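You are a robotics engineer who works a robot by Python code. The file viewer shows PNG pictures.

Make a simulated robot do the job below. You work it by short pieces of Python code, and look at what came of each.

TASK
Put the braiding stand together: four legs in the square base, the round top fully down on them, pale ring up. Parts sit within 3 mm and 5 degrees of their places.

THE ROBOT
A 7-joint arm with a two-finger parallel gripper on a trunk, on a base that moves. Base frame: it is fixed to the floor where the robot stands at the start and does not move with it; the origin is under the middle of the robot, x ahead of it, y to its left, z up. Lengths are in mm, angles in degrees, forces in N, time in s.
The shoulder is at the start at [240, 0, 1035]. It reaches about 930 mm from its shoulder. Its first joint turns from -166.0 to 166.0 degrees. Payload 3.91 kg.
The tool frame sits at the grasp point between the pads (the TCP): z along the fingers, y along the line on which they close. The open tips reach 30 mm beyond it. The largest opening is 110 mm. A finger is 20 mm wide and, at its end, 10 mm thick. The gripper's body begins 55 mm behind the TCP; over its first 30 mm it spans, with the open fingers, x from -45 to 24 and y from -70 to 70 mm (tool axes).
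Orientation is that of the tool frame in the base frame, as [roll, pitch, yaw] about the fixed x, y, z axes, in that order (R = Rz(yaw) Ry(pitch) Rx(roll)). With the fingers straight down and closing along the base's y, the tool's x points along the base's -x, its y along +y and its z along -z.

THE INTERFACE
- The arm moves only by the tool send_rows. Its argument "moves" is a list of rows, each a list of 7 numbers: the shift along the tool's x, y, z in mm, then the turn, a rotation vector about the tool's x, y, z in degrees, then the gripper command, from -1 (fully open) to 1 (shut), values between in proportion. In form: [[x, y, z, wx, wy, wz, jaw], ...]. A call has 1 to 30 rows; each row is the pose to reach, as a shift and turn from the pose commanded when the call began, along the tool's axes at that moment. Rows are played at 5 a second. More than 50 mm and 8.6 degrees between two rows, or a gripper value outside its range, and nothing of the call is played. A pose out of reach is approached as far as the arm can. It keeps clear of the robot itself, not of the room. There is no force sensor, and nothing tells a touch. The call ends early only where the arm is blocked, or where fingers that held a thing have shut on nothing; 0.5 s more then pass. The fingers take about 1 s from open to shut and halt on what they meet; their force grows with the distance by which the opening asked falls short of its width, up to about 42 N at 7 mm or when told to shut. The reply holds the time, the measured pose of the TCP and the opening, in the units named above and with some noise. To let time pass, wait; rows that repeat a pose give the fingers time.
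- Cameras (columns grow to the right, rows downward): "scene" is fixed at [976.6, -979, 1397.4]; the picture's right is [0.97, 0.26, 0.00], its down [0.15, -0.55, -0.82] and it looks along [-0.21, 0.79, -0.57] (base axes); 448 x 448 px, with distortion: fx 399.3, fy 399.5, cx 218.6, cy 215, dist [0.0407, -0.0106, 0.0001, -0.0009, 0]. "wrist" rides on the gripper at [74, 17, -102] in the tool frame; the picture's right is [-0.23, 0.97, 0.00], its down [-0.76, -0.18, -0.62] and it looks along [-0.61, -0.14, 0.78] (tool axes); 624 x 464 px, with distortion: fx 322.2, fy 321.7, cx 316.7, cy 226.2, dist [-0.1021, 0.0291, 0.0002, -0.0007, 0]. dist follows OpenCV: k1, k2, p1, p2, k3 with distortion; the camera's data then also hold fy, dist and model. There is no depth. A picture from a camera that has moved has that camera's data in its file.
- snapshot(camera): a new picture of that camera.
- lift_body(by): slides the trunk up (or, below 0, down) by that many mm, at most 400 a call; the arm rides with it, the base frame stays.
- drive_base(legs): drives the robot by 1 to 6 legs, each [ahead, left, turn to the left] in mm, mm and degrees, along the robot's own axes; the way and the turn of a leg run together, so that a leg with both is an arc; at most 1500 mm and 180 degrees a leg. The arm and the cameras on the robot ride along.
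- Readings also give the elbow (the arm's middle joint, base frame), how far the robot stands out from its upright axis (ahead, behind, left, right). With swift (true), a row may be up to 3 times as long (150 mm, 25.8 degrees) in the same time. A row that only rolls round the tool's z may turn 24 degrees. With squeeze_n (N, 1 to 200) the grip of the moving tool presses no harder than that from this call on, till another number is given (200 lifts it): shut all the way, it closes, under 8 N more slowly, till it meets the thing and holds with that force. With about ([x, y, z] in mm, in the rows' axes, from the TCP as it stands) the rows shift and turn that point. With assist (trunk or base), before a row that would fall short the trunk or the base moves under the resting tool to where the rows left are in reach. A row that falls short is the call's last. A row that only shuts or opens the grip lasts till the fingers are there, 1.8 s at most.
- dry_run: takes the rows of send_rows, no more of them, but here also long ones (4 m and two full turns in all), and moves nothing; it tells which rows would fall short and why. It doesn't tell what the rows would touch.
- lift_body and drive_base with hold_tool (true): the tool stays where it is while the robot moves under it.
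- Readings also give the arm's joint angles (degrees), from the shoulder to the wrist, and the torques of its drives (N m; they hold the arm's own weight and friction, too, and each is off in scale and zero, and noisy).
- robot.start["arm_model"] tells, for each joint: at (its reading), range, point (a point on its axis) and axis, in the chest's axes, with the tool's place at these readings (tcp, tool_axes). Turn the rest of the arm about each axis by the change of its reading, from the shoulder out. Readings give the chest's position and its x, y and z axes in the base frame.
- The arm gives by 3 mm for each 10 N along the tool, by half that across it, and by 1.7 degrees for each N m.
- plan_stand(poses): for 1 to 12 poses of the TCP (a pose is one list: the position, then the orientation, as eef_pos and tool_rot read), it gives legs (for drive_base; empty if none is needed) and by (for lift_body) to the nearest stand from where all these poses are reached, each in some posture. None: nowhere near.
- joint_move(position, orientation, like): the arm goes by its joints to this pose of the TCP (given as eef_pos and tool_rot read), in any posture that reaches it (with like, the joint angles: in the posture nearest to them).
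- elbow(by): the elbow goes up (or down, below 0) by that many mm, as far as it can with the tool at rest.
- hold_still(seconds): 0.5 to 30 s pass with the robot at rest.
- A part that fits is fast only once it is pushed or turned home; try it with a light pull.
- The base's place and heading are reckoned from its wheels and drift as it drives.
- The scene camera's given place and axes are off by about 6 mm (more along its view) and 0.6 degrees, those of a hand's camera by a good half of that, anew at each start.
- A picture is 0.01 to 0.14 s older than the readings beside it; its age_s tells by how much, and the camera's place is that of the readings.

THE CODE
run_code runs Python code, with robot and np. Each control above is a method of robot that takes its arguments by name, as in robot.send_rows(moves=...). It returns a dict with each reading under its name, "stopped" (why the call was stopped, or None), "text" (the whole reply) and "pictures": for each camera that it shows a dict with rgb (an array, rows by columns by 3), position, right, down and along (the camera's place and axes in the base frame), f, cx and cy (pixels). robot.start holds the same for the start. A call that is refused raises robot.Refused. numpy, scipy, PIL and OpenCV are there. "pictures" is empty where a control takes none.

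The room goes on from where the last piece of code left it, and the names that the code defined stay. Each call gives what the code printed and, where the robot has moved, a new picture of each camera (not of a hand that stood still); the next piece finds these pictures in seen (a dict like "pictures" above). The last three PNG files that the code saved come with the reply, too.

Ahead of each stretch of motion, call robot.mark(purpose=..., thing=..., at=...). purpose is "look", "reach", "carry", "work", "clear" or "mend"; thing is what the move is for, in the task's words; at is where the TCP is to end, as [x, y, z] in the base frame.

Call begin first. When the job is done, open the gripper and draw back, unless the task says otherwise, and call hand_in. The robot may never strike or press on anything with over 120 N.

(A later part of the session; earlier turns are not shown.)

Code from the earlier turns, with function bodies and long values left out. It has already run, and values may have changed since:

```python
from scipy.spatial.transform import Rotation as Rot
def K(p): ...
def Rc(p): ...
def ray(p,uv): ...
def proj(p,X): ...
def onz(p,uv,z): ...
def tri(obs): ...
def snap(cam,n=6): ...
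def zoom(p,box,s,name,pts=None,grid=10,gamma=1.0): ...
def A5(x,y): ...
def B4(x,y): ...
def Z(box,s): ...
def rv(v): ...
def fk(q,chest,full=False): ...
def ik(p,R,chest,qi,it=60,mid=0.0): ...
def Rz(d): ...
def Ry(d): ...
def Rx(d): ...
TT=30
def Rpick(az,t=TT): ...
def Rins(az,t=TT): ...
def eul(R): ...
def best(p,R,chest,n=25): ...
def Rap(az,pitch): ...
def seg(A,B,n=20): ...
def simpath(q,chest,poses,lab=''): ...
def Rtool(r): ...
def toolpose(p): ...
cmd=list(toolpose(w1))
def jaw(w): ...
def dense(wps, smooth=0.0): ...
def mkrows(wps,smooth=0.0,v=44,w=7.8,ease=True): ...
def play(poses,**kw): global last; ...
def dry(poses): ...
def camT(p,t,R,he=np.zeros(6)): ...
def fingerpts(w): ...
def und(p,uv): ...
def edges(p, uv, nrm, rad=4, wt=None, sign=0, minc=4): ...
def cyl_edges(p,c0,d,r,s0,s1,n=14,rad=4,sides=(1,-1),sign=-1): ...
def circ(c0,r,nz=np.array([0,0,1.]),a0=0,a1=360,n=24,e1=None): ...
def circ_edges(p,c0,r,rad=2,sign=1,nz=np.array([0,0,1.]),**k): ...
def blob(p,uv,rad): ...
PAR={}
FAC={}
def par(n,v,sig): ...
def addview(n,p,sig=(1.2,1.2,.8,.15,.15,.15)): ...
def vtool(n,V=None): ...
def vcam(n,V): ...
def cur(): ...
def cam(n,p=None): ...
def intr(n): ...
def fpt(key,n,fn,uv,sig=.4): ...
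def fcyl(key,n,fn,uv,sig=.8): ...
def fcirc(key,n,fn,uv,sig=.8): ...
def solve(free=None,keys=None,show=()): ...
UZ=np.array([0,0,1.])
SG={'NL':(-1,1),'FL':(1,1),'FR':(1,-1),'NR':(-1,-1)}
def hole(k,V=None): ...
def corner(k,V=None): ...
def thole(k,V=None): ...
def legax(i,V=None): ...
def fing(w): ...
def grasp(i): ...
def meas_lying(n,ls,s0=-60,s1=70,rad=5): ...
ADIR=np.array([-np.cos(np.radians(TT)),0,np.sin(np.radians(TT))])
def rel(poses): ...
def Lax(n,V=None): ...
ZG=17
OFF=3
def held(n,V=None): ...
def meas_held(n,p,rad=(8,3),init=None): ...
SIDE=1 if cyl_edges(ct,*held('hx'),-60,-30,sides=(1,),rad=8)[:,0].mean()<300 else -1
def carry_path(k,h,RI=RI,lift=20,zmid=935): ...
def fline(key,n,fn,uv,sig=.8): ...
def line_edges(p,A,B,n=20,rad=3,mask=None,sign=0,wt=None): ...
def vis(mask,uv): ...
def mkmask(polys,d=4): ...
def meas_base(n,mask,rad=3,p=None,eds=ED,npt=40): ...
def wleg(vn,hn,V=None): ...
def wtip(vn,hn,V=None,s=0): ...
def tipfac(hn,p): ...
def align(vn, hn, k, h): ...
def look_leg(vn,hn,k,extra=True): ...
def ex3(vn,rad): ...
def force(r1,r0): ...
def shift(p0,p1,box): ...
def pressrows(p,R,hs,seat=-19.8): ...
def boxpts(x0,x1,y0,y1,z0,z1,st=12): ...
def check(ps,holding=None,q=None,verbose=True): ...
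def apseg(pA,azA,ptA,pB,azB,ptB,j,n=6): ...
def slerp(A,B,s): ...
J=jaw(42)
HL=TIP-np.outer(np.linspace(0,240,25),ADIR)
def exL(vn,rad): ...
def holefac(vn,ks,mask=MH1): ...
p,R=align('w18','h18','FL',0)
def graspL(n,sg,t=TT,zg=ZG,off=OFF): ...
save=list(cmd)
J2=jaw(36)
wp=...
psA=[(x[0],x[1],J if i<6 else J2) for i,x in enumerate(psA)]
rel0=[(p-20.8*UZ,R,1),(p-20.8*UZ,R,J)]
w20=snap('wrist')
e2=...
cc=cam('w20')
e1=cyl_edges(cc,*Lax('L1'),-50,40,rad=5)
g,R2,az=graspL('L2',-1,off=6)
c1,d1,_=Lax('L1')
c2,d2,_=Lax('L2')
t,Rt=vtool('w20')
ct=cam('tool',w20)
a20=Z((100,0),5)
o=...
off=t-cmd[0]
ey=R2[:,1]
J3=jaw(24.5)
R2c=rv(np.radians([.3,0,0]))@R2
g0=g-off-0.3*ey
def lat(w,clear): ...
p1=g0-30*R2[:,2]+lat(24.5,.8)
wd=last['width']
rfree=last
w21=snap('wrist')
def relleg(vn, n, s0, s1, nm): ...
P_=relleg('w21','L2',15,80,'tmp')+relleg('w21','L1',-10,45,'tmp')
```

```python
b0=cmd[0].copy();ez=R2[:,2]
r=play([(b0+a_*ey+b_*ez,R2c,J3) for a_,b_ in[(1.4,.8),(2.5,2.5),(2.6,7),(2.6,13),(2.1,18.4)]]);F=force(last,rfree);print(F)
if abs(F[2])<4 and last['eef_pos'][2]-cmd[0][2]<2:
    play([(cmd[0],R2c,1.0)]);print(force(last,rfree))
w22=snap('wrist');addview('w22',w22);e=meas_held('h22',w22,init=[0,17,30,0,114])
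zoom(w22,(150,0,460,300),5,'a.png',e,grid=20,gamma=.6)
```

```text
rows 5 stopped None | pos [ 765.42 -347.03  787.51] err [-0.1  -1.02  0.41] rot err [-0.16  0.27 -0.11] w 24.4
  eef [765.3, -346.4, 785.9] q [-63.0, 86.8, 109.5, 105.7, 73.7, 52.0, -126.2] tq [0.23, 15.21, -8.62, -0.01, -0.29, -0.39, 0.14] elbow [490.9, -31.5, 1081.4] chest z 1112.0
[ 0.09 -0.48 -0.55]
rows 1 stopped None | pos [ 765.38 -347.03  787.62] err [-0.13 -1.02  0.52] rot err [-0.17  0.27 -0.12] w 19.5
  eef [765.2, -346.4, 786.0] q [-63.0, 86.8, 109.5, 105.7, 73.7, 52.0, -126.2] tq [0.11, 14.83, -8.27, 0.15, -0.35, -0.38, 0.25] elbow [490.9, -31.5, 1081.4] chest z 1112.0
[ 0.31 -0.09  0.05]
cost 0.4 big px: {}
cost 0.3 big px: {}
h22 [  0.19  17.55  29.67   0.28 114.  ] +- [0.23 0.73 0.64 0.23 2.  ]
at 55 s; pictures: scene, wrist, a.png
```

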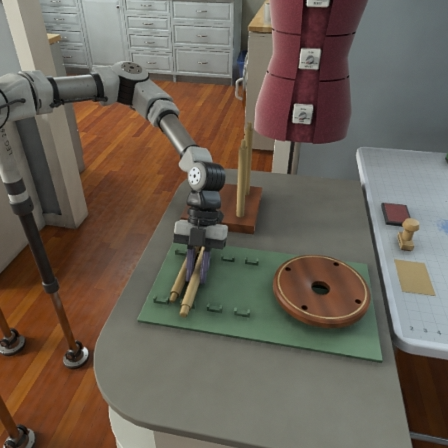

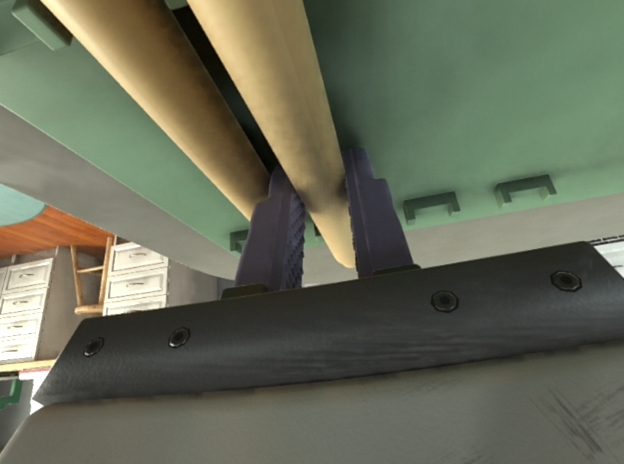

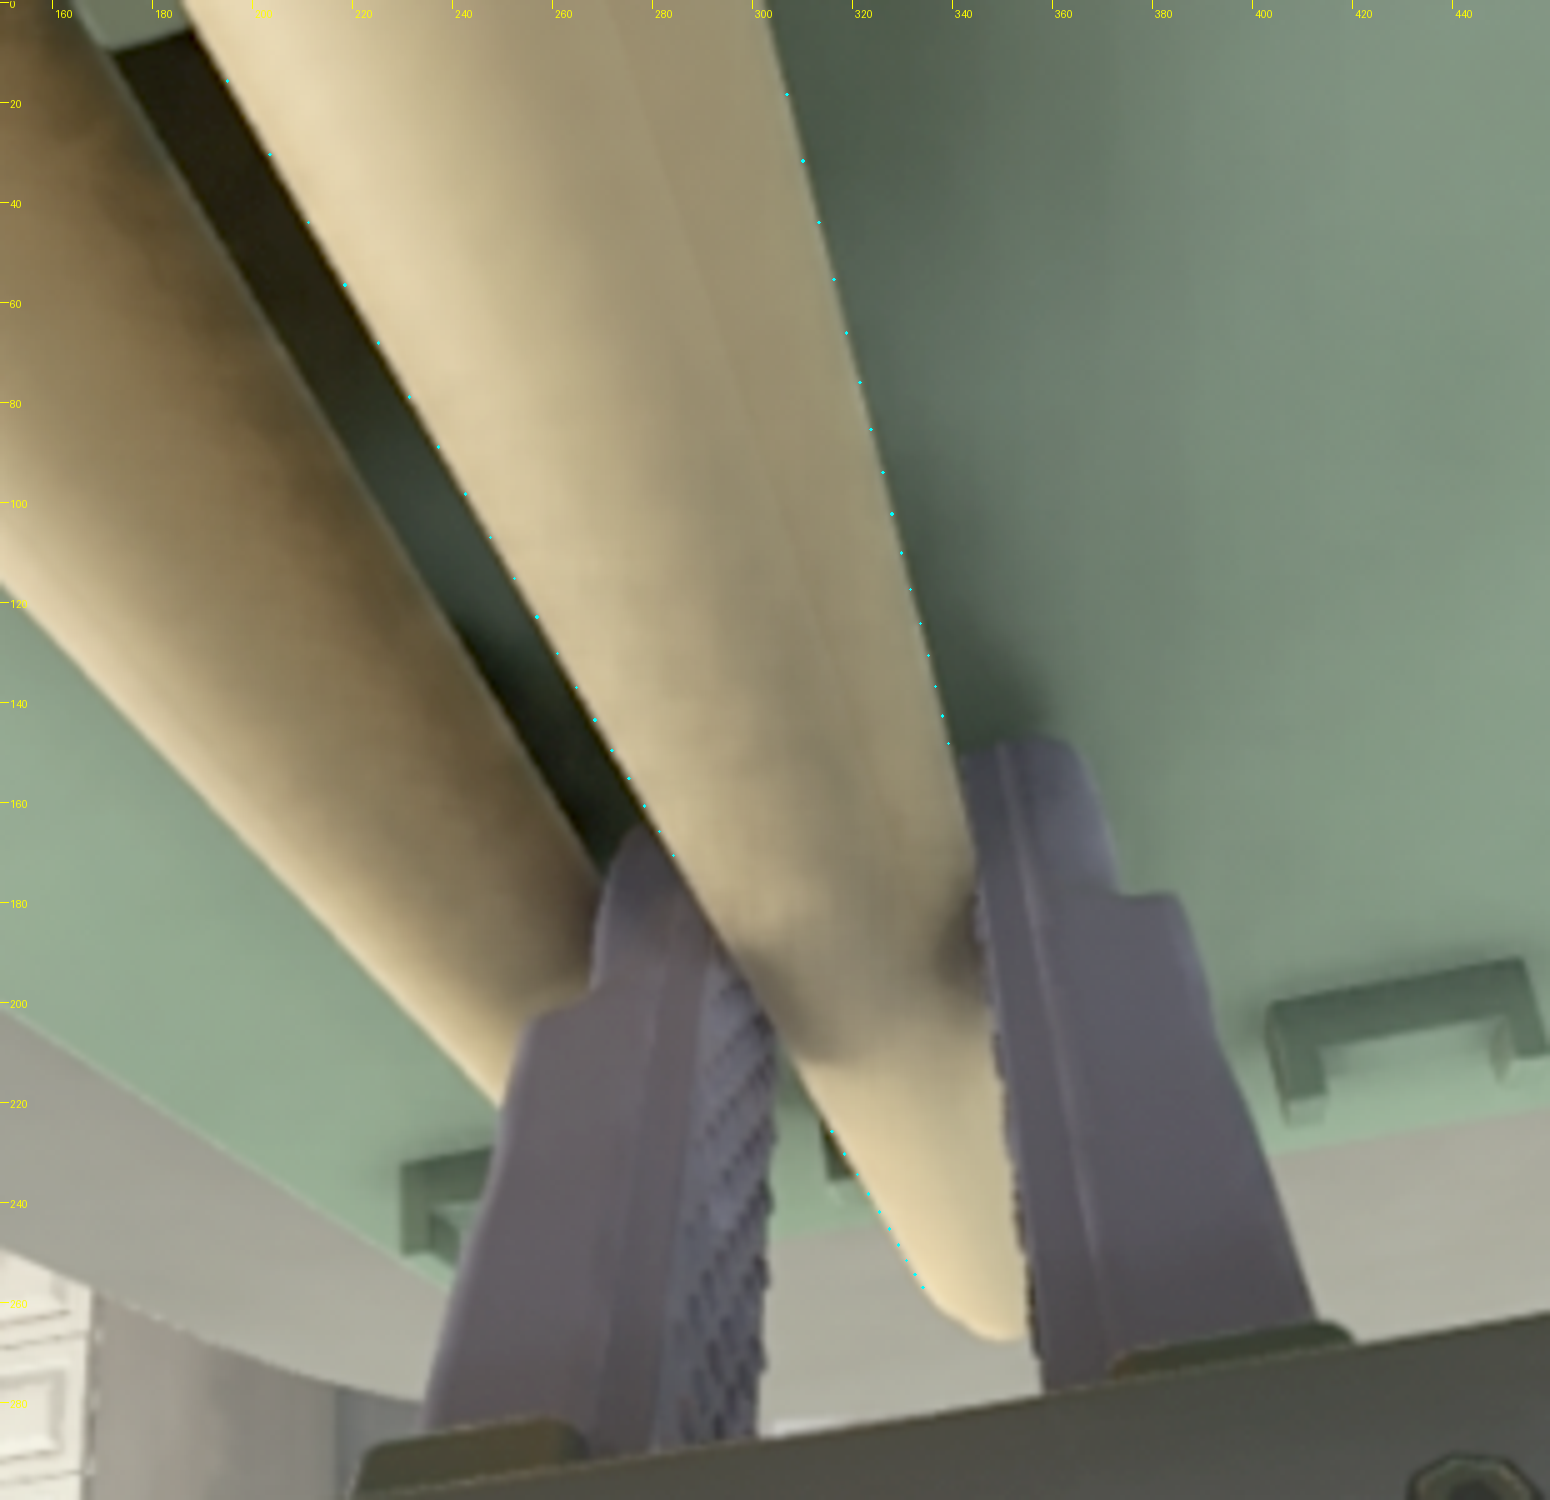

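```python
TIP2=np.array([0,.2,17.3])+114*ADIR
RI2=Rins(132)
end=hole('NR')+22*UZ-RI2@TIP2;b0=cmd[0].copy()
wp=[(b0+40*UZ,R2c,1),(np.array([742,-290,895.]),slerp(R2c,RI2,.3),1),(np.array([705,-150,935.]),slerp(R2c,RI2,.72),1),(end+14*UZ,RI2,1),(end,RI2,1)]
ps=mkrows(wp,smooth=.6,v=30,w=6.5);o=check(ps,HL);dry(ps);print(set(r_[6] for r_ in rel(ps)))
```

```text
n 26 clear [75. 80. 81. 79. 76. 74. 72. 70. 65. 57. 49. 42. 35. 30. 26. 27. 31. 39. 46. 54. 61. 66. 67. 68. 69. 70.] 
 minz [771. 797. 808. 815. 820. 824. 827. 830. 830. 828. 826. 823. 821. 818. 816. 815. 813. 812. 810. 806. 803. 801. 799. 797. 792. 784.] 
 min clear 26.0 margin 20.0 j6min 53.0 ikerr 0.0 q [-110.   61.   84.  111.   67.   68.   56.]
26 every row is in reach
{1.0}
at 55 s; pictures: scene, wrist
```

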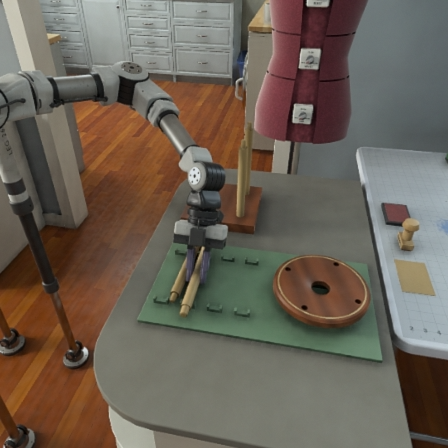

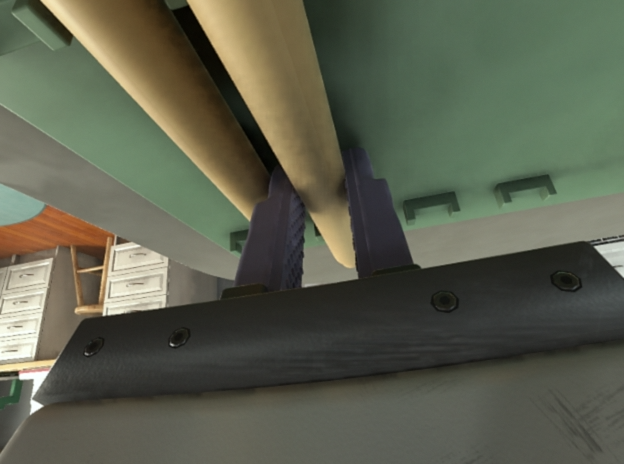

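```python
wp=[(b0+40*UZ,R2c,1),(np.array([732,-295,895.]),slerp(R2c,RI2,.3),1),(np.array([692,-160,935.]),slerp(R2c,RI2,.72),1),(end+14*UZ,RI2,1),(end,RI2,1)]
ps=mkrows(wp,smooth=.6,v=30,w=6.5);o=check(ps,HL)
assert o[:,0].min()>28 and robot.dry_run(moves=rel(ps))['text'].startswith('every')
robot.mark(purpose='carry',thing='second leg',at=list(map(float,hole('NR')-20*UZ-RI2@TIP2)))
r=play(ps);LY=[]
if not r['stopped']:
    wq=snap('wrist');e=meas_held('h23',wq,(4,2),PAR['h22']['v']);tipfac('h23',wq);solve(['h23'],[k for k in FAC if k.startswith('h23')],show=['h23'])
    look_leg('w23','h23','NR',exL)
    holefac('w23',['NR']);solve(['vw23'],[k for k in FAC if k.startswith('w23')],show=['vw23'])
    p,R=align('w23','h23','NR',0)
```

```text
n 26 clear [75. 81. 82. 81. 80. 79. 79. 78. 72. 65. 58. 51. 46. 42. 40. 41. 45. 52. 59. 65. 70. 74. 71. 70. 70. 70.] 
 minz [771. 797. 808. 815. 820. 824. 827. 830. 830. 828. 826. 823. 821. 818. 816. 815. 813. 812. 810. 806. 803. 801. 799. 797. 792. 784.] 
 min clear 40.0 margin 18.0 j6min 53.0 ikerr 0.0 q [-110.   62.   84.  111.   67.   68.   56.]
rows 26 stopped None | pos [687.01 -98.34 918.38] err [-1.18 -1.79 -1.42] rot err [-0.17  0.24 -0.01] w 19.5
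  eef [686.4, -98.5, 918.6] q [-111.0, 65.5, 87.1, 110.7, 63.6, 64.0, 58.0] tq [0.81, 13.52, -8.04, 2.9, -0.76, -0.58, 0.18] elbow [216.2, -16.1, 966.8] chest z 1114.1
cost 6.0 big px: {'h23': 0.57}
cost 1.7 big px: {}
h23 [  0.14  18.27  29.87   0.21 114.  ] +- [0.22 0.75 0.62 0.21 2.  ]
cost 2.0 big px: {}
  h23 [  0.17  18.09  29.72   0.24 114.02] +- [0.1  0.29 0.2  0.1  1.9 ]
cost 24.8 big px: {'w23NRNL': 1.02, 'w23tFL': 0.55, 'w23sleg': 0.63}
cost 23.4 big px: {'w23NRNL': 0.89, 'w23tFL': 0.5, 'w23sleg': 0.58}
tip-hole [-1.3  -0.79 21.24] lean deg [-0.56 -0.25] v [ 0.53  2.04  1.05 -0.13 -0.05  0.05]
cost 23.7 big px: {'w23NRNL': 0.9, 'w23tFL': 0.51, 'w23sleg': 0.58}
  vw23 [ 0.61  1.86  0.94 -0.12 -0.05  0.07] +- [0.21 0.31 0.49 0.1  0.08 0.07]
tip-hole [-1.2  -0.94 21.13] lean deg [-0.55 -0.24]
at 61 s; pictures: scene, wrist, a.png, b.png
```

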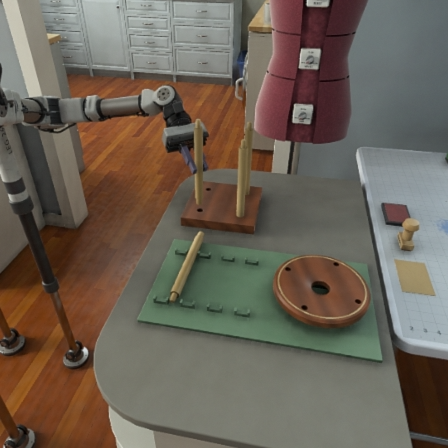

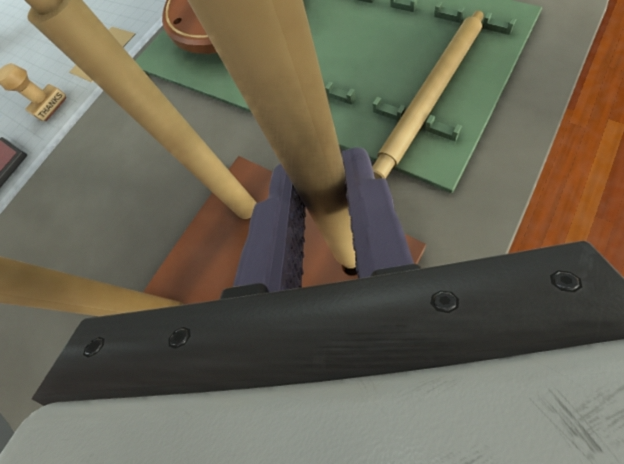

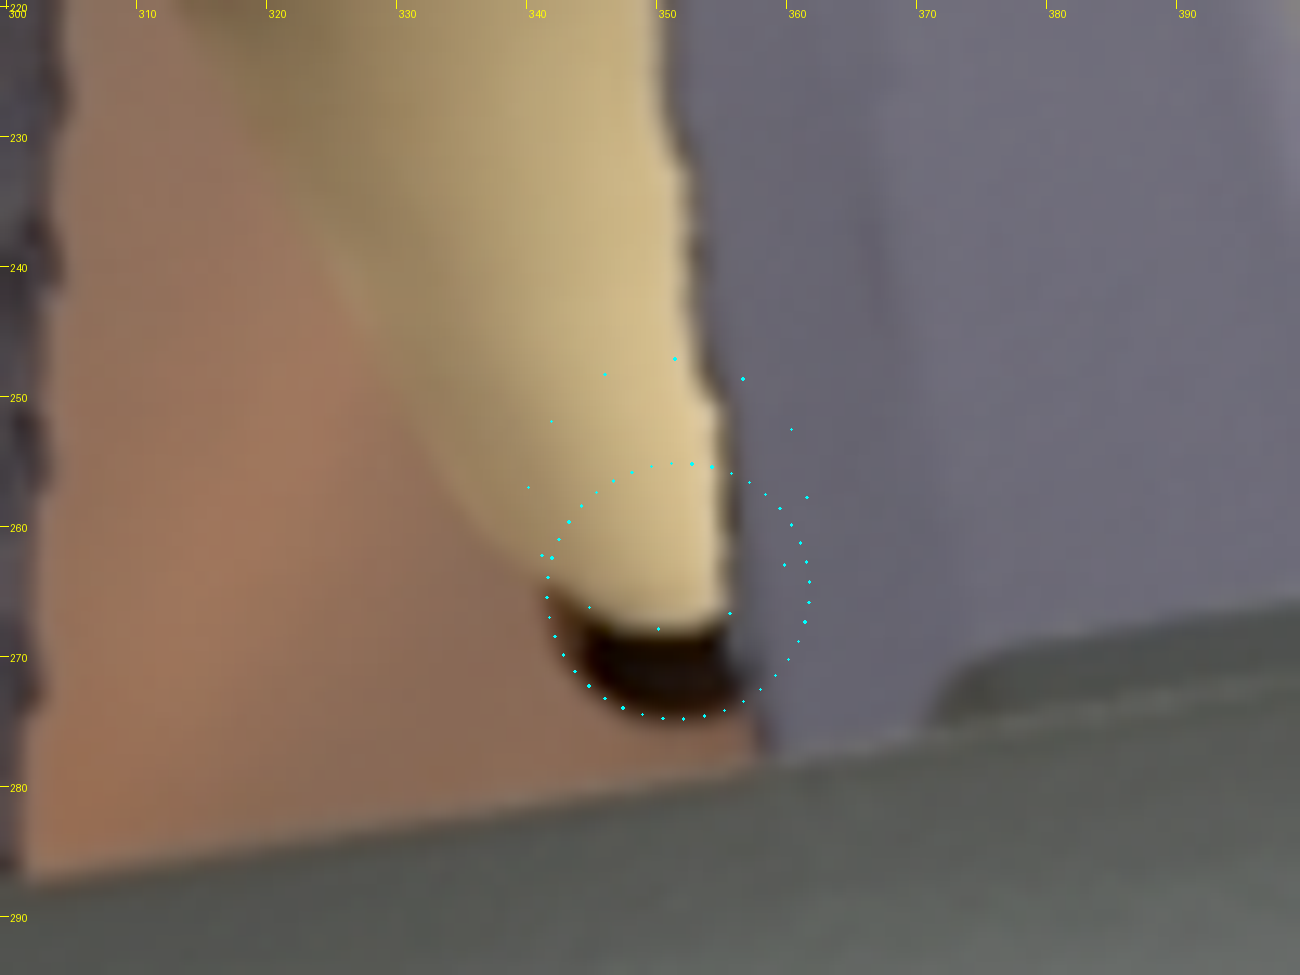

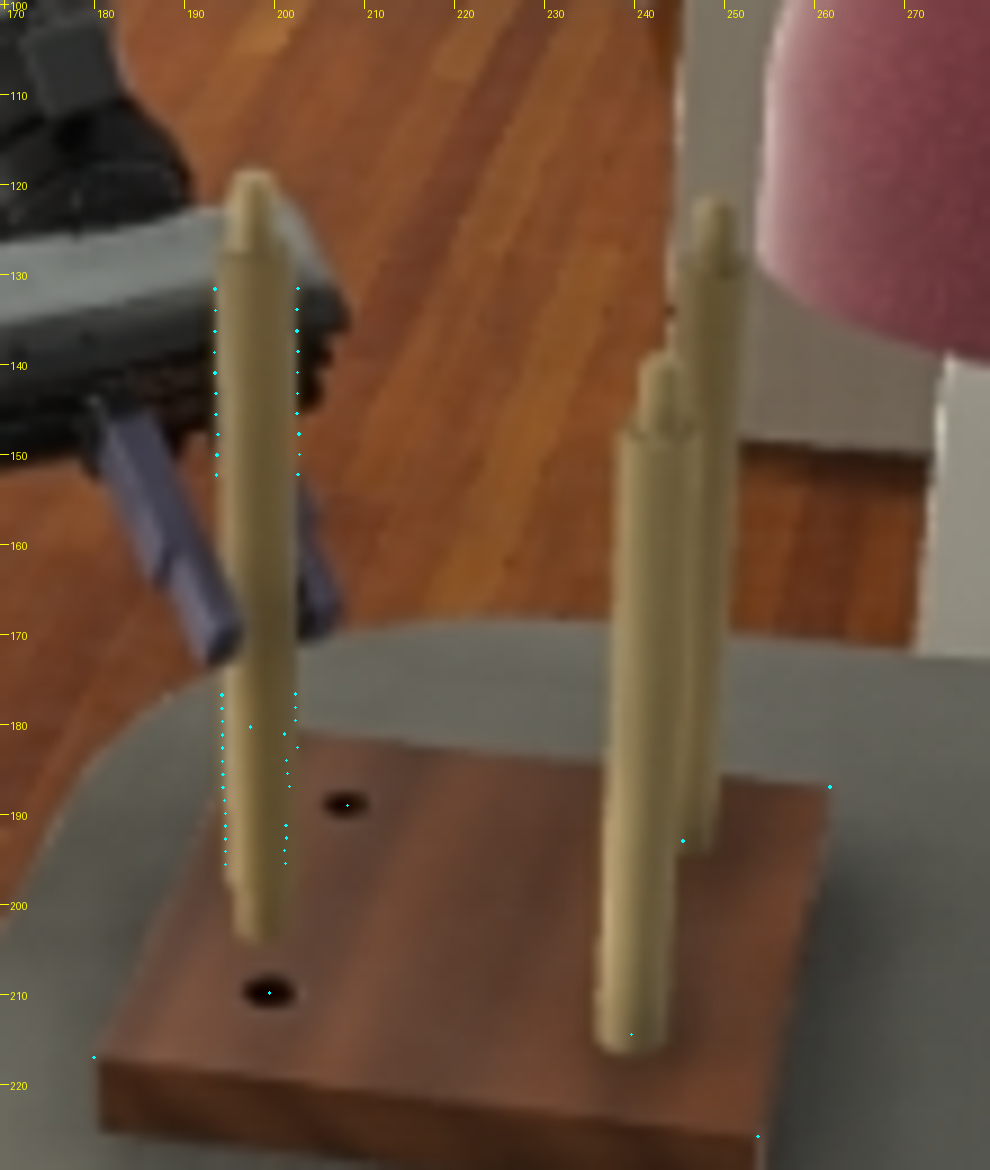

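```python
FAC.pop('w23sleg');solve(['vw23'],[k for k in FAC if k.startswith('w23')])
p,R=align('w23','h23','NR',0);rfree=last
robot.mark(purpose='work',thing='second leg into the square base',at=list(map(float,p-20*UZ)))
play(pressrows(p,R,(13,6,1.5,-2,-7,-13,-18,-22,-25)));print('F on hand',force(last,rfree))
look_leg('w24','h23','NR',exL);FAC.pop('w24sleg')
# the fallen leg as it lies now
par('L1b',PAR['L1']['v'],np.array([4,1,.4,2,.1]))
for rad in(5,2.5):
    for vn in('w23','w24'): fcyl('L1b'+vn,vn,lambda V:Lax('L1b',V),cyl_edges(cam(vn),*Lax('L1b'),-70,30,rad=rad),1.0)
    fcyl('L1bsc','sc',lambda V:Lax('L1b',V),cyl_edges(cam('sc',s24),*Lax('L1b'),-80,80,rad=2.5),1.0)
    solve(['L1b'],['L1bw23','L1bw24','L1bsc'],show=['L1b','L1'])
cc=cam('w23')
for uv in[(431,116),(461,127),(376,98),(406,106)]:
    X=onz(cc,uv,766);print(X,(X-Lax('L1b')[0])@Lax('L1b')[1])
```

```text
cost 8.0 big px: {'w23NRNL': 0.91}
tip-hole [-1.2  -1.04 20.61] lean deg [-0.4  -0.17]
rows 9 stopped None | pos [686.92 -97.1  876.85] err [-1.62 -1.23  2.69] rot err [-0.36 -0.18 -0.03] w 19.5
  eef [686.8, -97.5, 877.2] q [-111.8, 62.2, 90.9, 108.5, 66.1, 63.1, 62.4] tq [-0.24, 13.02, -4.59, 1.23, 0.5, -0.1, 0.24] elbow [216.7, -27.1, 948.6] chest z 1114.1
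F on hand [-0.41 -0.74  7.93]
cost 26.7 big px: {'w24FLFR': 0.92, 'w24sleg': 0.49}
cost 14.6 big px: {'w24sleg': 0.46}
tip-hole [ -0.17   0.53 -20.83] lean deg [-0.3   0.26] v [ 1.21  1.01  0.57 -0.09  0.06  0.03]
cost 2.8 big px: {}
  L1b [ 731.36 -313.47  763.82   91.95    0.06] +- [0.18 1.   0.35 0.24 0.1 ]
  L1 [ 731.94 -313.46  763.79   92.08    0.06] +- [0.44 0.86 0.58 0.15 0.28]
cost 2.8 big px: {}
  L1b [ 731.36 -313.47  763.81   91.93    0.06] +- [0.18 1.   0.35 0.24 0.1 ]
  L1 [ 731.94 -313.46  763.79   92.08    0.06] +- [0.44 0.86 0.58 0.15 0.28]
[ 715.31 -274.99  766.  ] 38.987959142362456
[ 684.93 -276.42  766.  ] 38.583381426175485
[ 774.74 -270.48  766.  ] 41.50016119467902
[ 742.58 -274.91  766.  ] 38.156696543639505
at 63 s; pictures: scene, wrist, a.png, b.png
```

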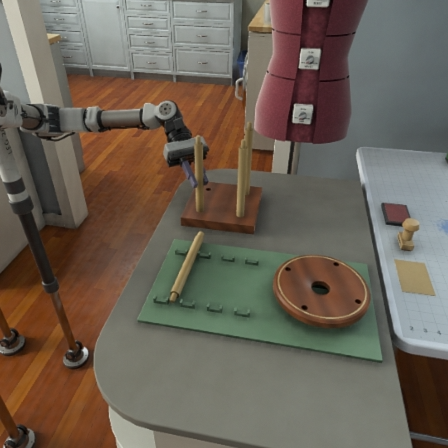

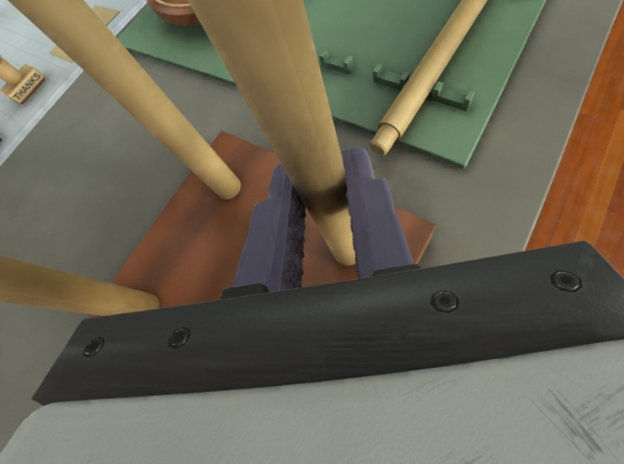

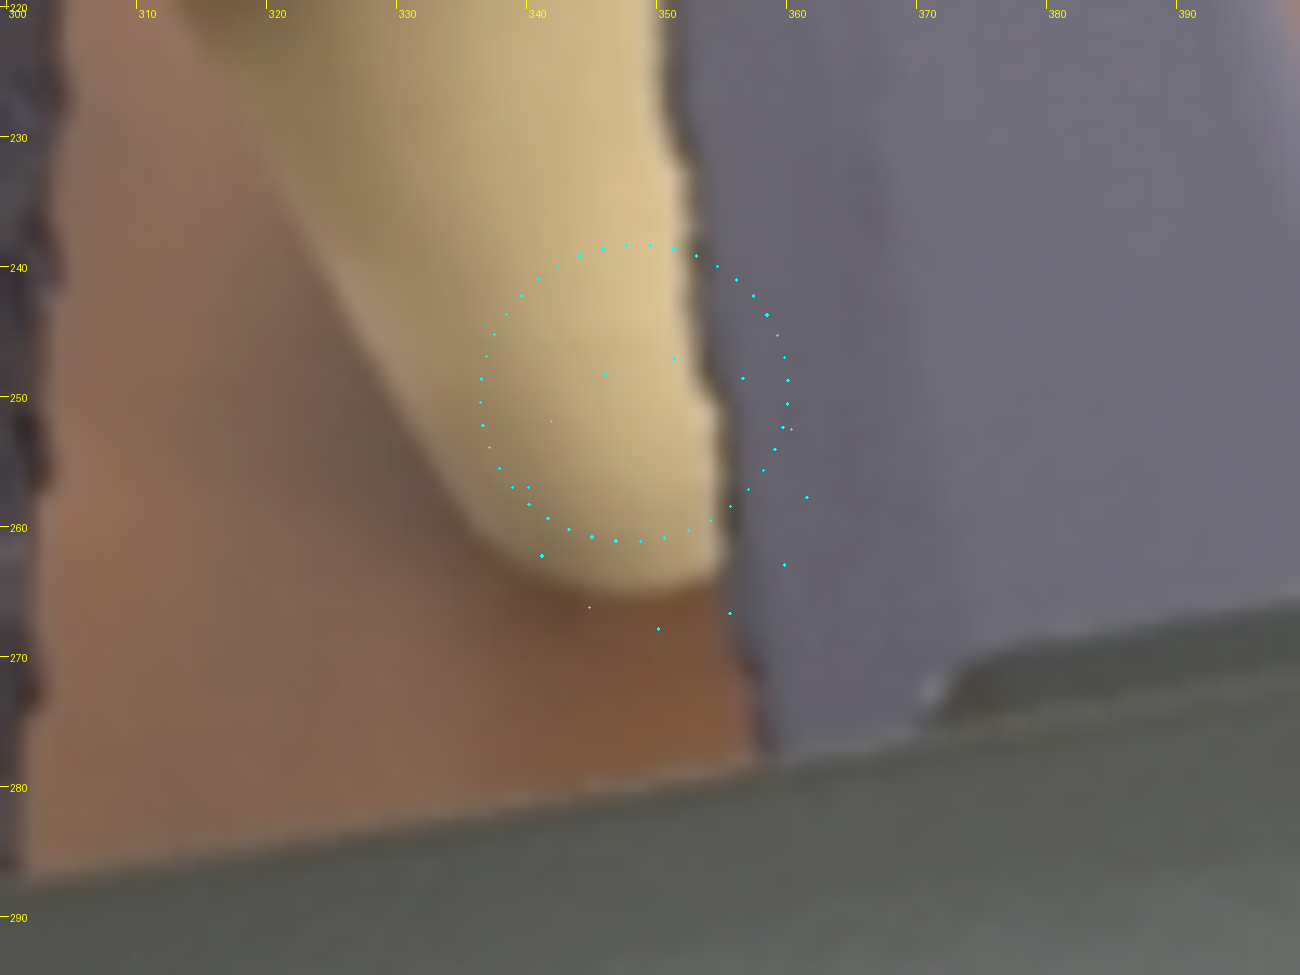

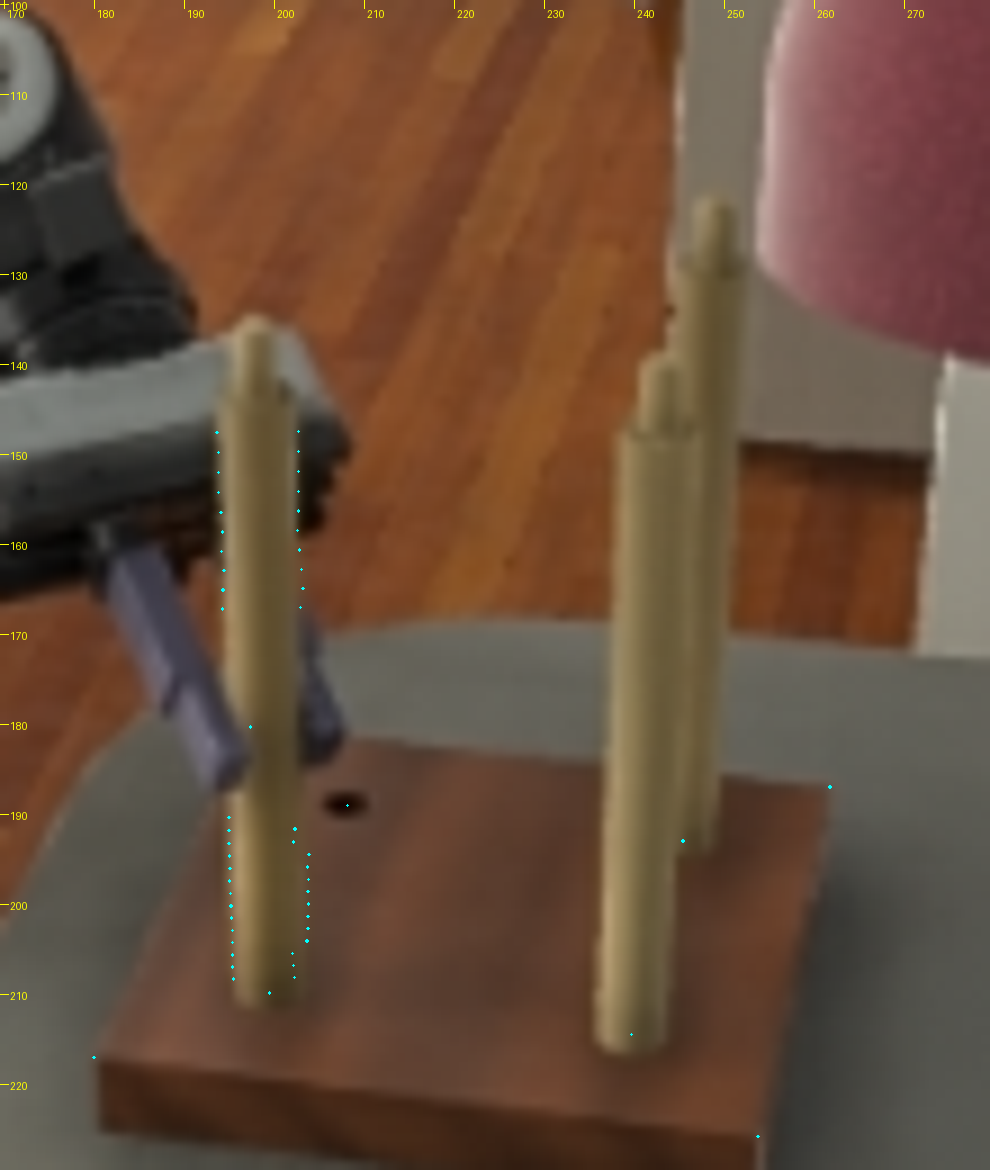

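```python
STAND=['FR','FL','NR'];T1=10;ZG1=21.7
g,R1,az=graspL('L1b',1,T1,ZG1,3)
save=list(cmd);cmd[:]=[p-20.8*UZ,R,J]
wp=[(cmd[0]-70*R[:,2],R,J),(np.array([615,-110,945.]),slerp(R,R1,.4),J),(np.array([640,-225,925.]),slerp(R,R1,.85),J),(g-70*R1[:,2],R1,J),(g-34*R1[:,2],R1,J)]
psA=mkrows(wp,smooth=.6);o=check(psA)
AD1=np.array([-np.cos(np.radians(T1)),0,np.sin(np.radians(T1))]);TIP1=np.array([0,.2,ZG1])+117*AD1;HL1=TIP1-np.outer(np.linspace(0,240,25),AD1)
RI1=Rins(139,T1);end=hole('NL')+22*UZ-RI1@TIP1
cmd[:]=[g,R1,1]
wpC=lambda b0:[(b0+45*UZ,R1,1),(np.array([655,-245,895.]),slerp(R1,RI1,.25),1),(np.array([612,-110,935.]),slerp(R1,RI1,.65),1),(np.array([640,0,940.]),slerp(R1,RI1,.93),1),(end+14*UZ,RI1,1),(end,RI1,1)]
o2=check(mkrows(wpC(g),smooth=.6,v=28,w=5.5),HL1,q=np.array([-45,95,110,112,95,80,12.]))
cmd[:]=save;rel0=[(p-20.8*UZ,R,1),(p-20.8*UZ,R,J)];dry(rel0+psA)
```

```text
n 15 clear [ 10.  30.  27.  19.  19.  25.  14.   8.  10.  44.  86. 111.  99.  83.  75.] 
 minz [865. 888. 895. 900. 905. 907. 904. 900. 896. 891. 874. 855. 833. 805. 787.] 
 min clear 7.0 margin 14.0 j6min 64.0 ikerr 0.0 q [-53.  93. 106. 115.  99.  83.  25.]
n 21 clear [68. 63. 50. 39. 37. 40. 33. 15.  9. 12. 14. 22. 36. 30. 32. 32. 40. 57. 70. 74. 76.] 
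 minz [767. 790. 802. 808. 813. 816. 817. 815. 813. 811. 810. 810. 810. 809. 808. 807. 806. 806. 802. 793. 787.] 
 min clear 9.0 margin 13.0 j6min 66.0 ikerr 0.0 q [-112.   57.   80.   90.   47.   70.   78.]
17 every row is in reach
at 63 s; pictures: scene, wrist
```

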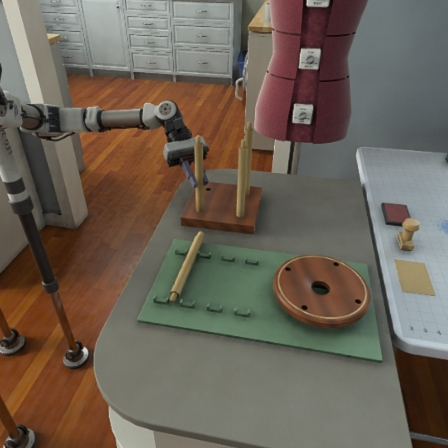

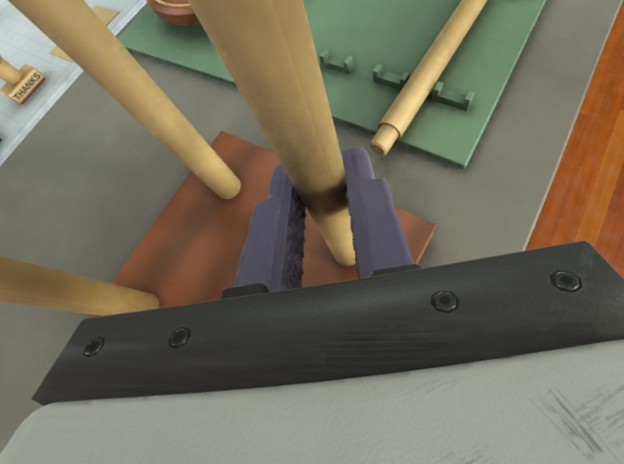

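```python
save=list(cmd);cmd[:]=[p-20.8*UZ,R,J]
wp=[(cmd[0]-75*R[:,2],R,J),(np.array([618,-95,995.]),slerp(R,R1,.35),J),(np.array([650,-215,975.]),slerp(R,R1,.8),J),(g-80*R1[:,2],R1,J),(g-34*R1[:,2],R1,J)]
psA=mkrows(wp,smooth=.6);o=check(psA)
cmd[:]=[g,R1,1]
wpC=lambda b0:[(b0+45*UZ,R1,1),(np.array([648,-255,935.]),slerp(R1,RI1,.25),1),(np.array([622,-125,1005.]),slerp(R1,RI1,.6),1),(np.array([645,0,985.]),slerp(R1,RI1,.93),1),(end+20*UZ,RI1,1),(end,RI1,1)]
o2=check(mkrows(wpC(g),smooth=.6,v=28,w=5.5),HL1,q=np.array([-45,95,110,112,95,80,12.]))
cmd[:]=save
if o[2:,0].min()>24 and robot.dry_run(moves=rel(rel0+psA))['text'].startswith('every'):
    robot.mark(purpose='clear',thing='second leg',at=list(map(float,p-20.8*UZ)))
    play(rel0);assert last['width']>38
    robot.mark(purpose='mend',thing='first leg, fallen on the mat',at=list(map(float,g)))
    play(psA)
    w25=snap('wrist');addview('w25',w25);s25=snap('scene')
    for rad in(9,3):
        cc=cam('w25');e2=cyl_edges(cc,*Lax('L1b'),-55,85,rad=rad,n=20);fcyl('w25L1','w25',lambda V:Lax('L1b',V),e2);solve(['vw25'],['w25L1'],show=['vw25'])
    t,Rt=vtool('w25');print('true-cmd',t-cmd[0],np.degrees(Rot.from_matrix(Rt@cmd[1].T).as_rotvec()))
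    relleg('w25','L1b',-55,85,'tmp')
    zoom(w25,(100,0,560,300),4,'a.png',list(e2)+list(proj(cam('w25'),[corner(k) for k in SG]+[corner(k)-PAR['baseh']['v']*UZ for k in SG]+[np.r_[PAR['m2']['v'],PAR['matz']['v']]])),grid=20,gamma=.7)
```

```text
n 16 clear [ 10.  31.  33.  27.  21.  18.  21.  30.  34.  47.  73. 104. 119. 104.  86.  77.] 
 minz [865. 889. 912. 931. 948. 956. 953. 949. 945. 939. 918. 892. 866. 836. 804. 787.] 
 min clear 10.0 margin 17.0 j6min 64.0 ikerr 0.0 q [-53.  94. 107. 115.  98.  82.  25.]
n 23 clear [69. 64. 56. 47. 44. 46. 51. 47. 27. 20. 31. 46. 35. 28. 20. 25. 38. 49. 62. 68. 72. 75. 76.] 
 minz [766. 791. 808. 821. 832. 844. 854. 861. 865. 868. 872. 876. 880. 880. 875. 869. 863. 858. 852. 838. 817. 797. 787.] 
 min clear 20.0 margin 12.0 j6min 72.0 ikerr 0.0 q [-111.   54.   77.   90.   51.   73.   76.]
at 63 s; pictures: none, as the robot has not moved
```

```python
save=list(cmd);cmd[:]=[p-20.8*UZ,R,J]
wp=[(cmd[0]-80*R[:,2],R,J),(np.array([600,-95,990.]),slerp(R,R1,.35),J),(np.array([648,-215,975.]),slerp(R,R1,.8),J),(g-80*R1[:,2],R1,J),(g-34*R1[:,2],R1,J)]
psA=mkrows(wp,smooth=.6);o=check(psA)
cmd[:]=save
if o[2:,0].min()>24 and robot.dry_run(moves=rel(rel0+psA))['text'].startswith('every'):
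    robot.mark(purpose='clear',thing='second leg',at=list(map(float,p-20.8*UZ)))
    play(rel0);assert last['width']>38
    robot.mark(purpose='mend',thing='first leg, fallen on the mat',at=list(map(float,g)))
    play(psA)
    w25=snap('wrist');addview('w25',w25);s25=snap('scene')
    for rad in(9,3):
        cc=cam('w25');e2=cyl_edges(cc,*Lax('L1b'),-55,85,rad=rad,n=20);fcyl('w25L1','w25',lambda V:Lax('L1b',V),e2);solve(['vw25'],['w25L1'],show=['vw25'])
    t,Rt=vtool('w25');print('true-cmd',t-cmd[0],np.degrees(Rot.from_matrix(Rt@cmd[1].T).as_rotvec()))
    relleg('w25','L1b',-55,85,'tmp')
    zoom(w25,(100,0,560,300),4,'a.png',list(e2)+list(proj(cam('w25'),[corner(k) for k in SG]+[corner(k)-PAR['baseh']['v']*UZ for k in SG]+[np.r_[PAR['m2']['v'],PAR['matz']['v']]])),grid=20,gamma=.7)
```

```text
n 16 clear [ 10.  32.  40.  35.  35.  34.  34.  37.  34.  46.  72. 103. 119. 104.  86.  77.] 
 minz [865. 888. 911. 928. 944. 952. 950. 947. 944. 939. 919. 893. 867. 837. 804. 787.] 
 min clear 10.0 margin 16.0 j6min 64.0 ikerr 0.0 q [-53.  94. 107. 115.  98.  82.  25.]
at 63 s; pictures: none, as the robot has not moved
```

```python
dry(rel0+psA)
```

```text
18 every row is in reach
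at 63 s; pictures: scene, wrist
```

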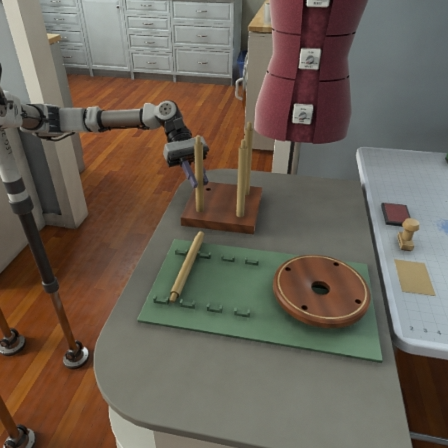

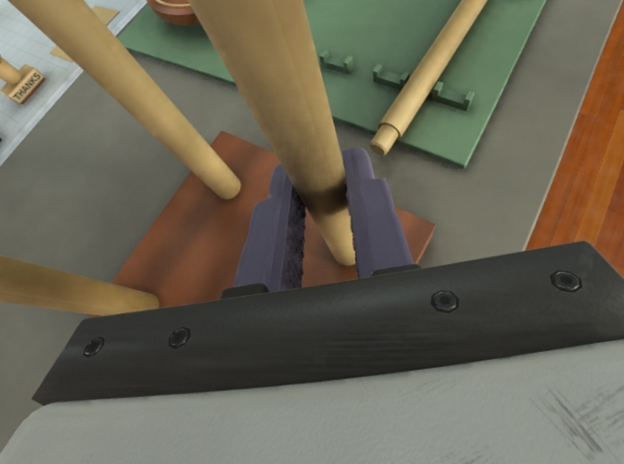

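```python
print(o[:5,0]);assert o[3:,0].min()>24
robot.mark(purpose='clear',thing='second leg',at=list(map(float,p-20.8*UZ)))
play(rel0);assert last['width']>38
robot.mark(purpose='mend',thing='first leg, fallen on the mat',at=list(map(float,g)))
play(psA)
w25=snap('wrist');addview('w25',w25);s25=snap('scene')
for rad in(9,3):
    cc=cam('w25');e2=cyl_edges(cc,*Lax('L1b'),-55,85,rad=rad,n=20);fcyl('w25L1','w25',lambda V:Lax('L1b',V),e2);solve(['vw25'],['w25L1'],show=['vw25'])
t,Rt=vtool('w25');print('true-cmd',t-cmd[0],np.degrees(Rot.from_matrix(Rt@cmd[1].T).as_rotvec()))
relleg('w25','L1b',-55,85,'tmp')
zoom(w25,(100,0,560,300),4,'a.png',list(e2)+list(proj(cam('w25'),[corner(k) for k in SG]+[corner(k)-PAR['baseh']['v']*UZ for k in SG]+[np.r_[PAR['m2']['v'],PAR['matz']['v']]])),grid=20,gamma=.7)
```

```text
[ 9.77  9.85 18.38 32.11 34.75]
rows 2 stopped None | pos [687.08 -95.9  878.1 ] err [-1.46 -0.03 -0.26] rot err [0.07 0.13 0.13] w 42.3
  eef [688.5, -97.5, 877.8] q [-111.9, 62.3, 90.8, 108.8, 66.1, 63.1, 62.2] tq [0.6, 12.81, -7.84, 3.17, -0.79, -0.51, 0.19] elbow [211.7, -27.4, 946.4] chest z 1114.4
rows 16 stopped None | pos [ 732.22 -319.88  817.82] err [ 0.64  0.26 -0.84] rot err [0.25 0.16 0.24] w 42.3
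  eef [732.1, -320.6, 819.4] q [-52.0, 96.8, 109.1, 115.3, 96.1, 79.2, 24.2] tq [-0.25, 15.61, -7.55, -0.79, 0.08, 0.05, 0.19] elbow [544.8, -74.3, 1143.5] chest z 1114.4
cost 0.6 big px: {}
  vw25 [-0.08 -0.    0.28 -0.01  0.    0.05] +- [0.17 1.2  0.59 0.15 0.15 0.08]
cost 0.6 big px: {}
  vw25 [-0.08 -0.    0.27 -0.01  0.    0.06] +- [0.17 1.2  0.59 0.15 0.15 0.08]
true-cmd [ 0.57  0.26 -0.56] [0.24 0.16 0.3 ]
cost 0.3 big px: {}
cost 0.3 big px: {}
L1b in tool [ 0.    0.36 55.44] [-0.98 -0.01  0.18]
at 67 s; pictures: scene, wrist, a.png
```

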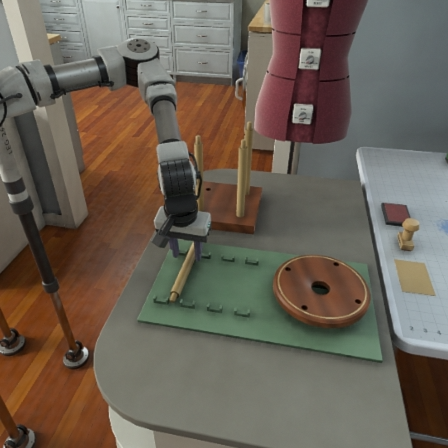

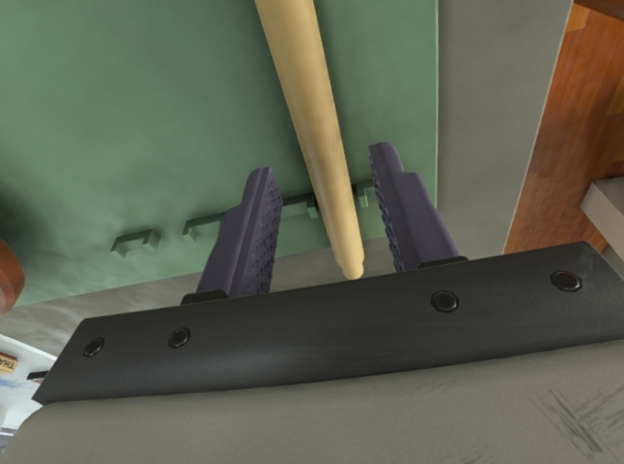

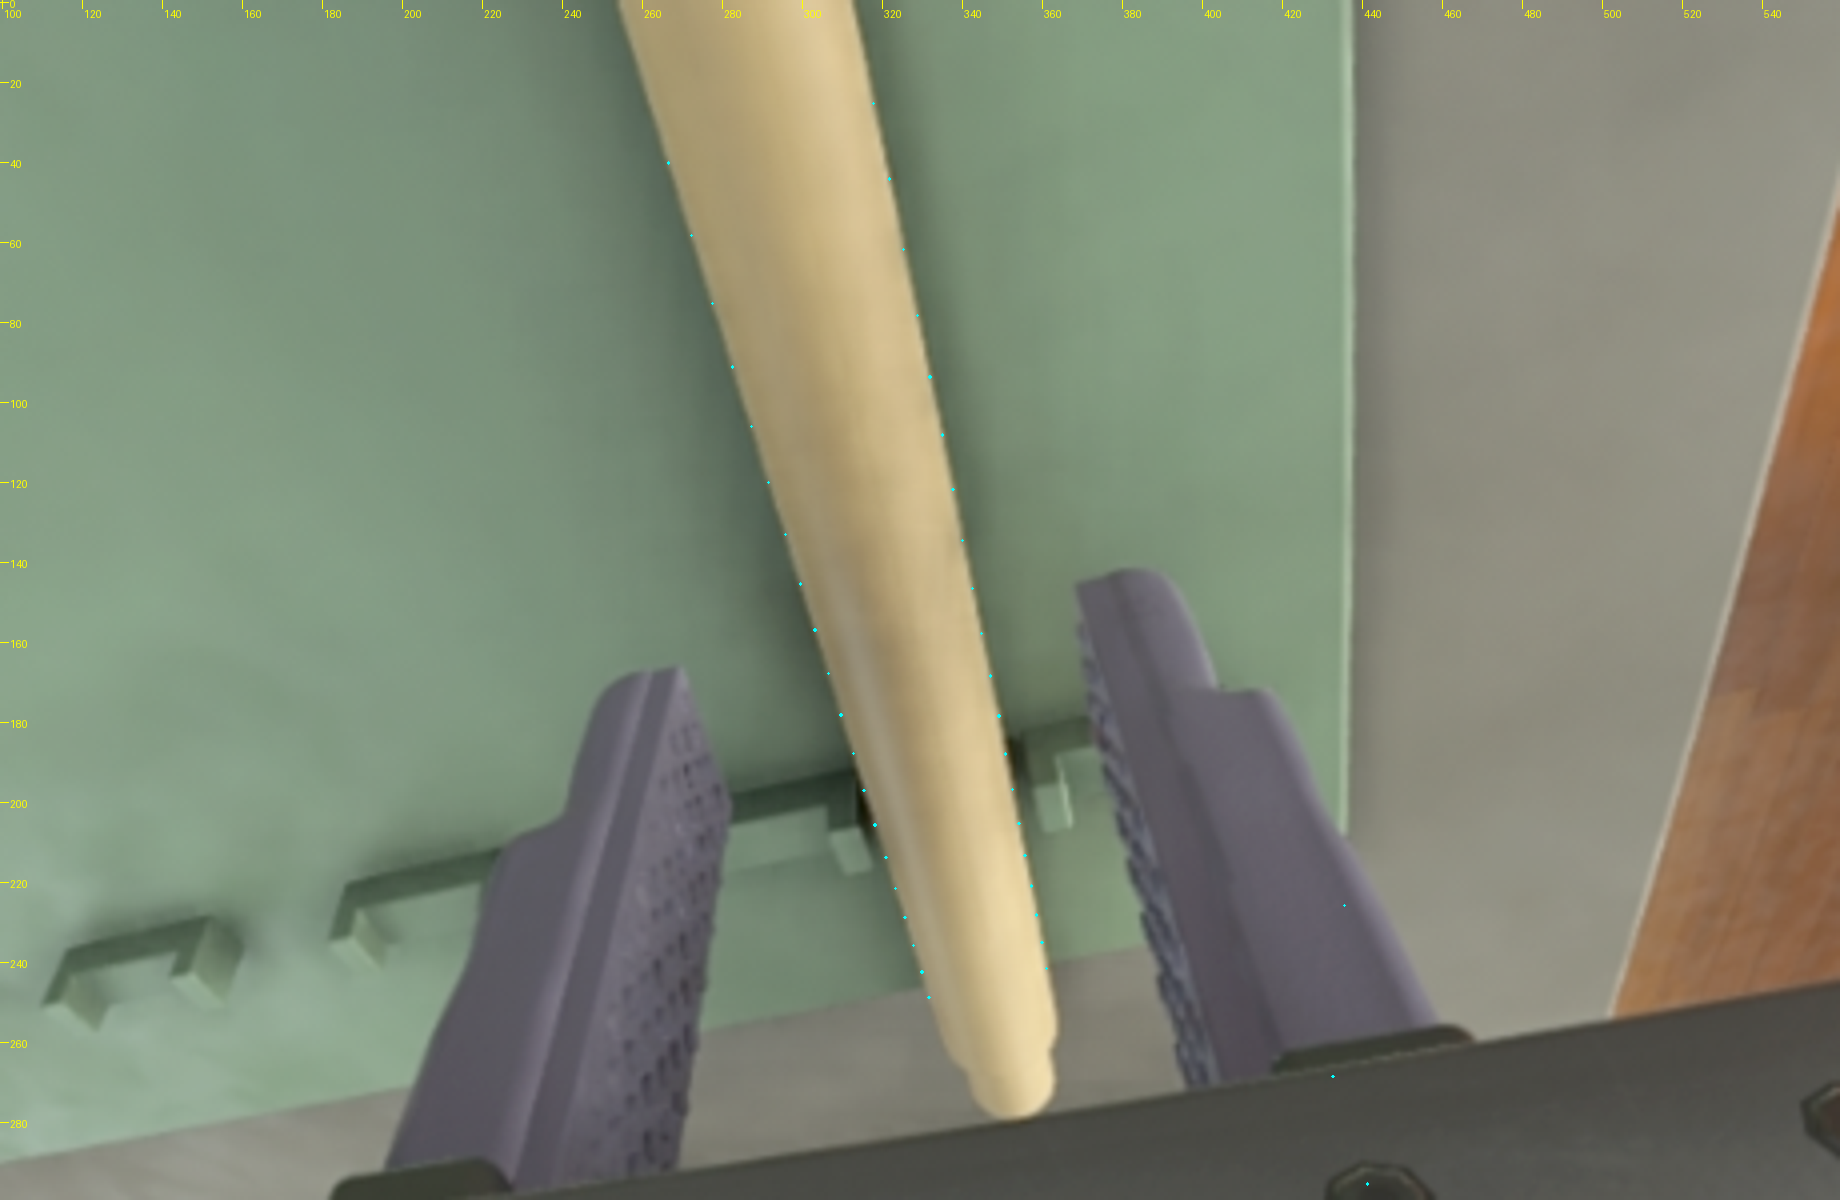

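```python
cc=cam('w25');c0,d,_=Lax('L1b');o_,dd=ray(cc,Z((100,0),4)(1015,1117));X=o_+dd*(c0[2]+8-o_[2])/dd[2];print('chamfer start at s=',(X-c0)@d)
tgt=cmd[0]+33.8*R1[:,2]+.1*R1[:,1];R1c=Rz(-.3)@R1
play(mkrows([(tgt,R1c,J)],v=18)+[(tgt,R1c,1.0)])
w26=snap('wrist');addview('w26',w26)
def meas_held(n,p,rad=(8,3),init=None,s0=-66,s1=72):
    par(n,init,np.array([2,3,5,2,2]));ct=cam('tool',p)
    for r_ in rad:
        e=np.vstack([cyl_edges(ct,*held(n),s0,-22,n=20,rad=r_,sign=0),cyl_edges(ct,*held(n),28,s1,n=12,rad=r_,sides=(SIDE,),sign=0)])
        fcyl(n,'tool',lambda V:held(n,V),e);solve([n],[n])
    print(n,PAR[n]['v'],'+-',PAR[n]['sd']);return e
e=meas_held('h26',w26,init=[.2,21.5,10,0,117])
robot.mark(purpose='carry',thing='first leg',at=list(map(float,hole('NL')-20*UZ-RI1@TIP1)))
play([(tgt+h*UZ,R1c,1.0) for h in(5,14,25)])
w27=snap('wrist');addview('w27',w27);e=meas_held('h27',w27,init=[.2,21.5,10,0,117])
zoom(w27,(150,0,500,320),4,'a.png',e,grid=20)
```

```text
chamfer start at s= 118.14646174923
rows 3 stopped None | pos [ 731.41 -315.06  785.95] err [ 0.12 -0.79  0.58] rot err [0.21 0.14 0.07] w 19.5
  eef [730.7, -314.7, 785.0] q [-51.7, 94.3, 112.7, 113.9, 99.8, 76.8, 24.5] tq [0.6, 14.71, -7.45, -0.54, 0.02, 0.2, 0.22] elbow [545.8, -71.9, 1128.5] chest z 1114.4
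cost 6.1 big px: {'h26': 0.73}
cost 0.5 big px: {}
h26 [  0.12  21.83   9.97   0.21 117.  ] +- [0.22 1.02 1.2  0.27 2.  ]
rows 3 stopped None | pos [ 730.93 -315.93  810.2 ] err [-0.35 -1.66 -0.17] rot err [ 0.18  0.17 -0.05] w 19.5
  eef [731.4, -315.3, 810.0] q [-52.5, 96.5, 110.2, 115.3, 97.1, 78.2, 25.0] tq [0.58, 15.01, -7.61, -1.22, 0.03, 0.15, 0.28] elbow [544.0, -72.6, 1143.9] chest z 1114.4
cost 0.6 big px: {}
cost 0.7 big px: {}
h27 [  0.12  21.98  10.13   0.21 117.  ] +- [0.22 1.02 1.2  0.27 2.  ]
at 70 s; pictures: scene, wrist, a.png
```

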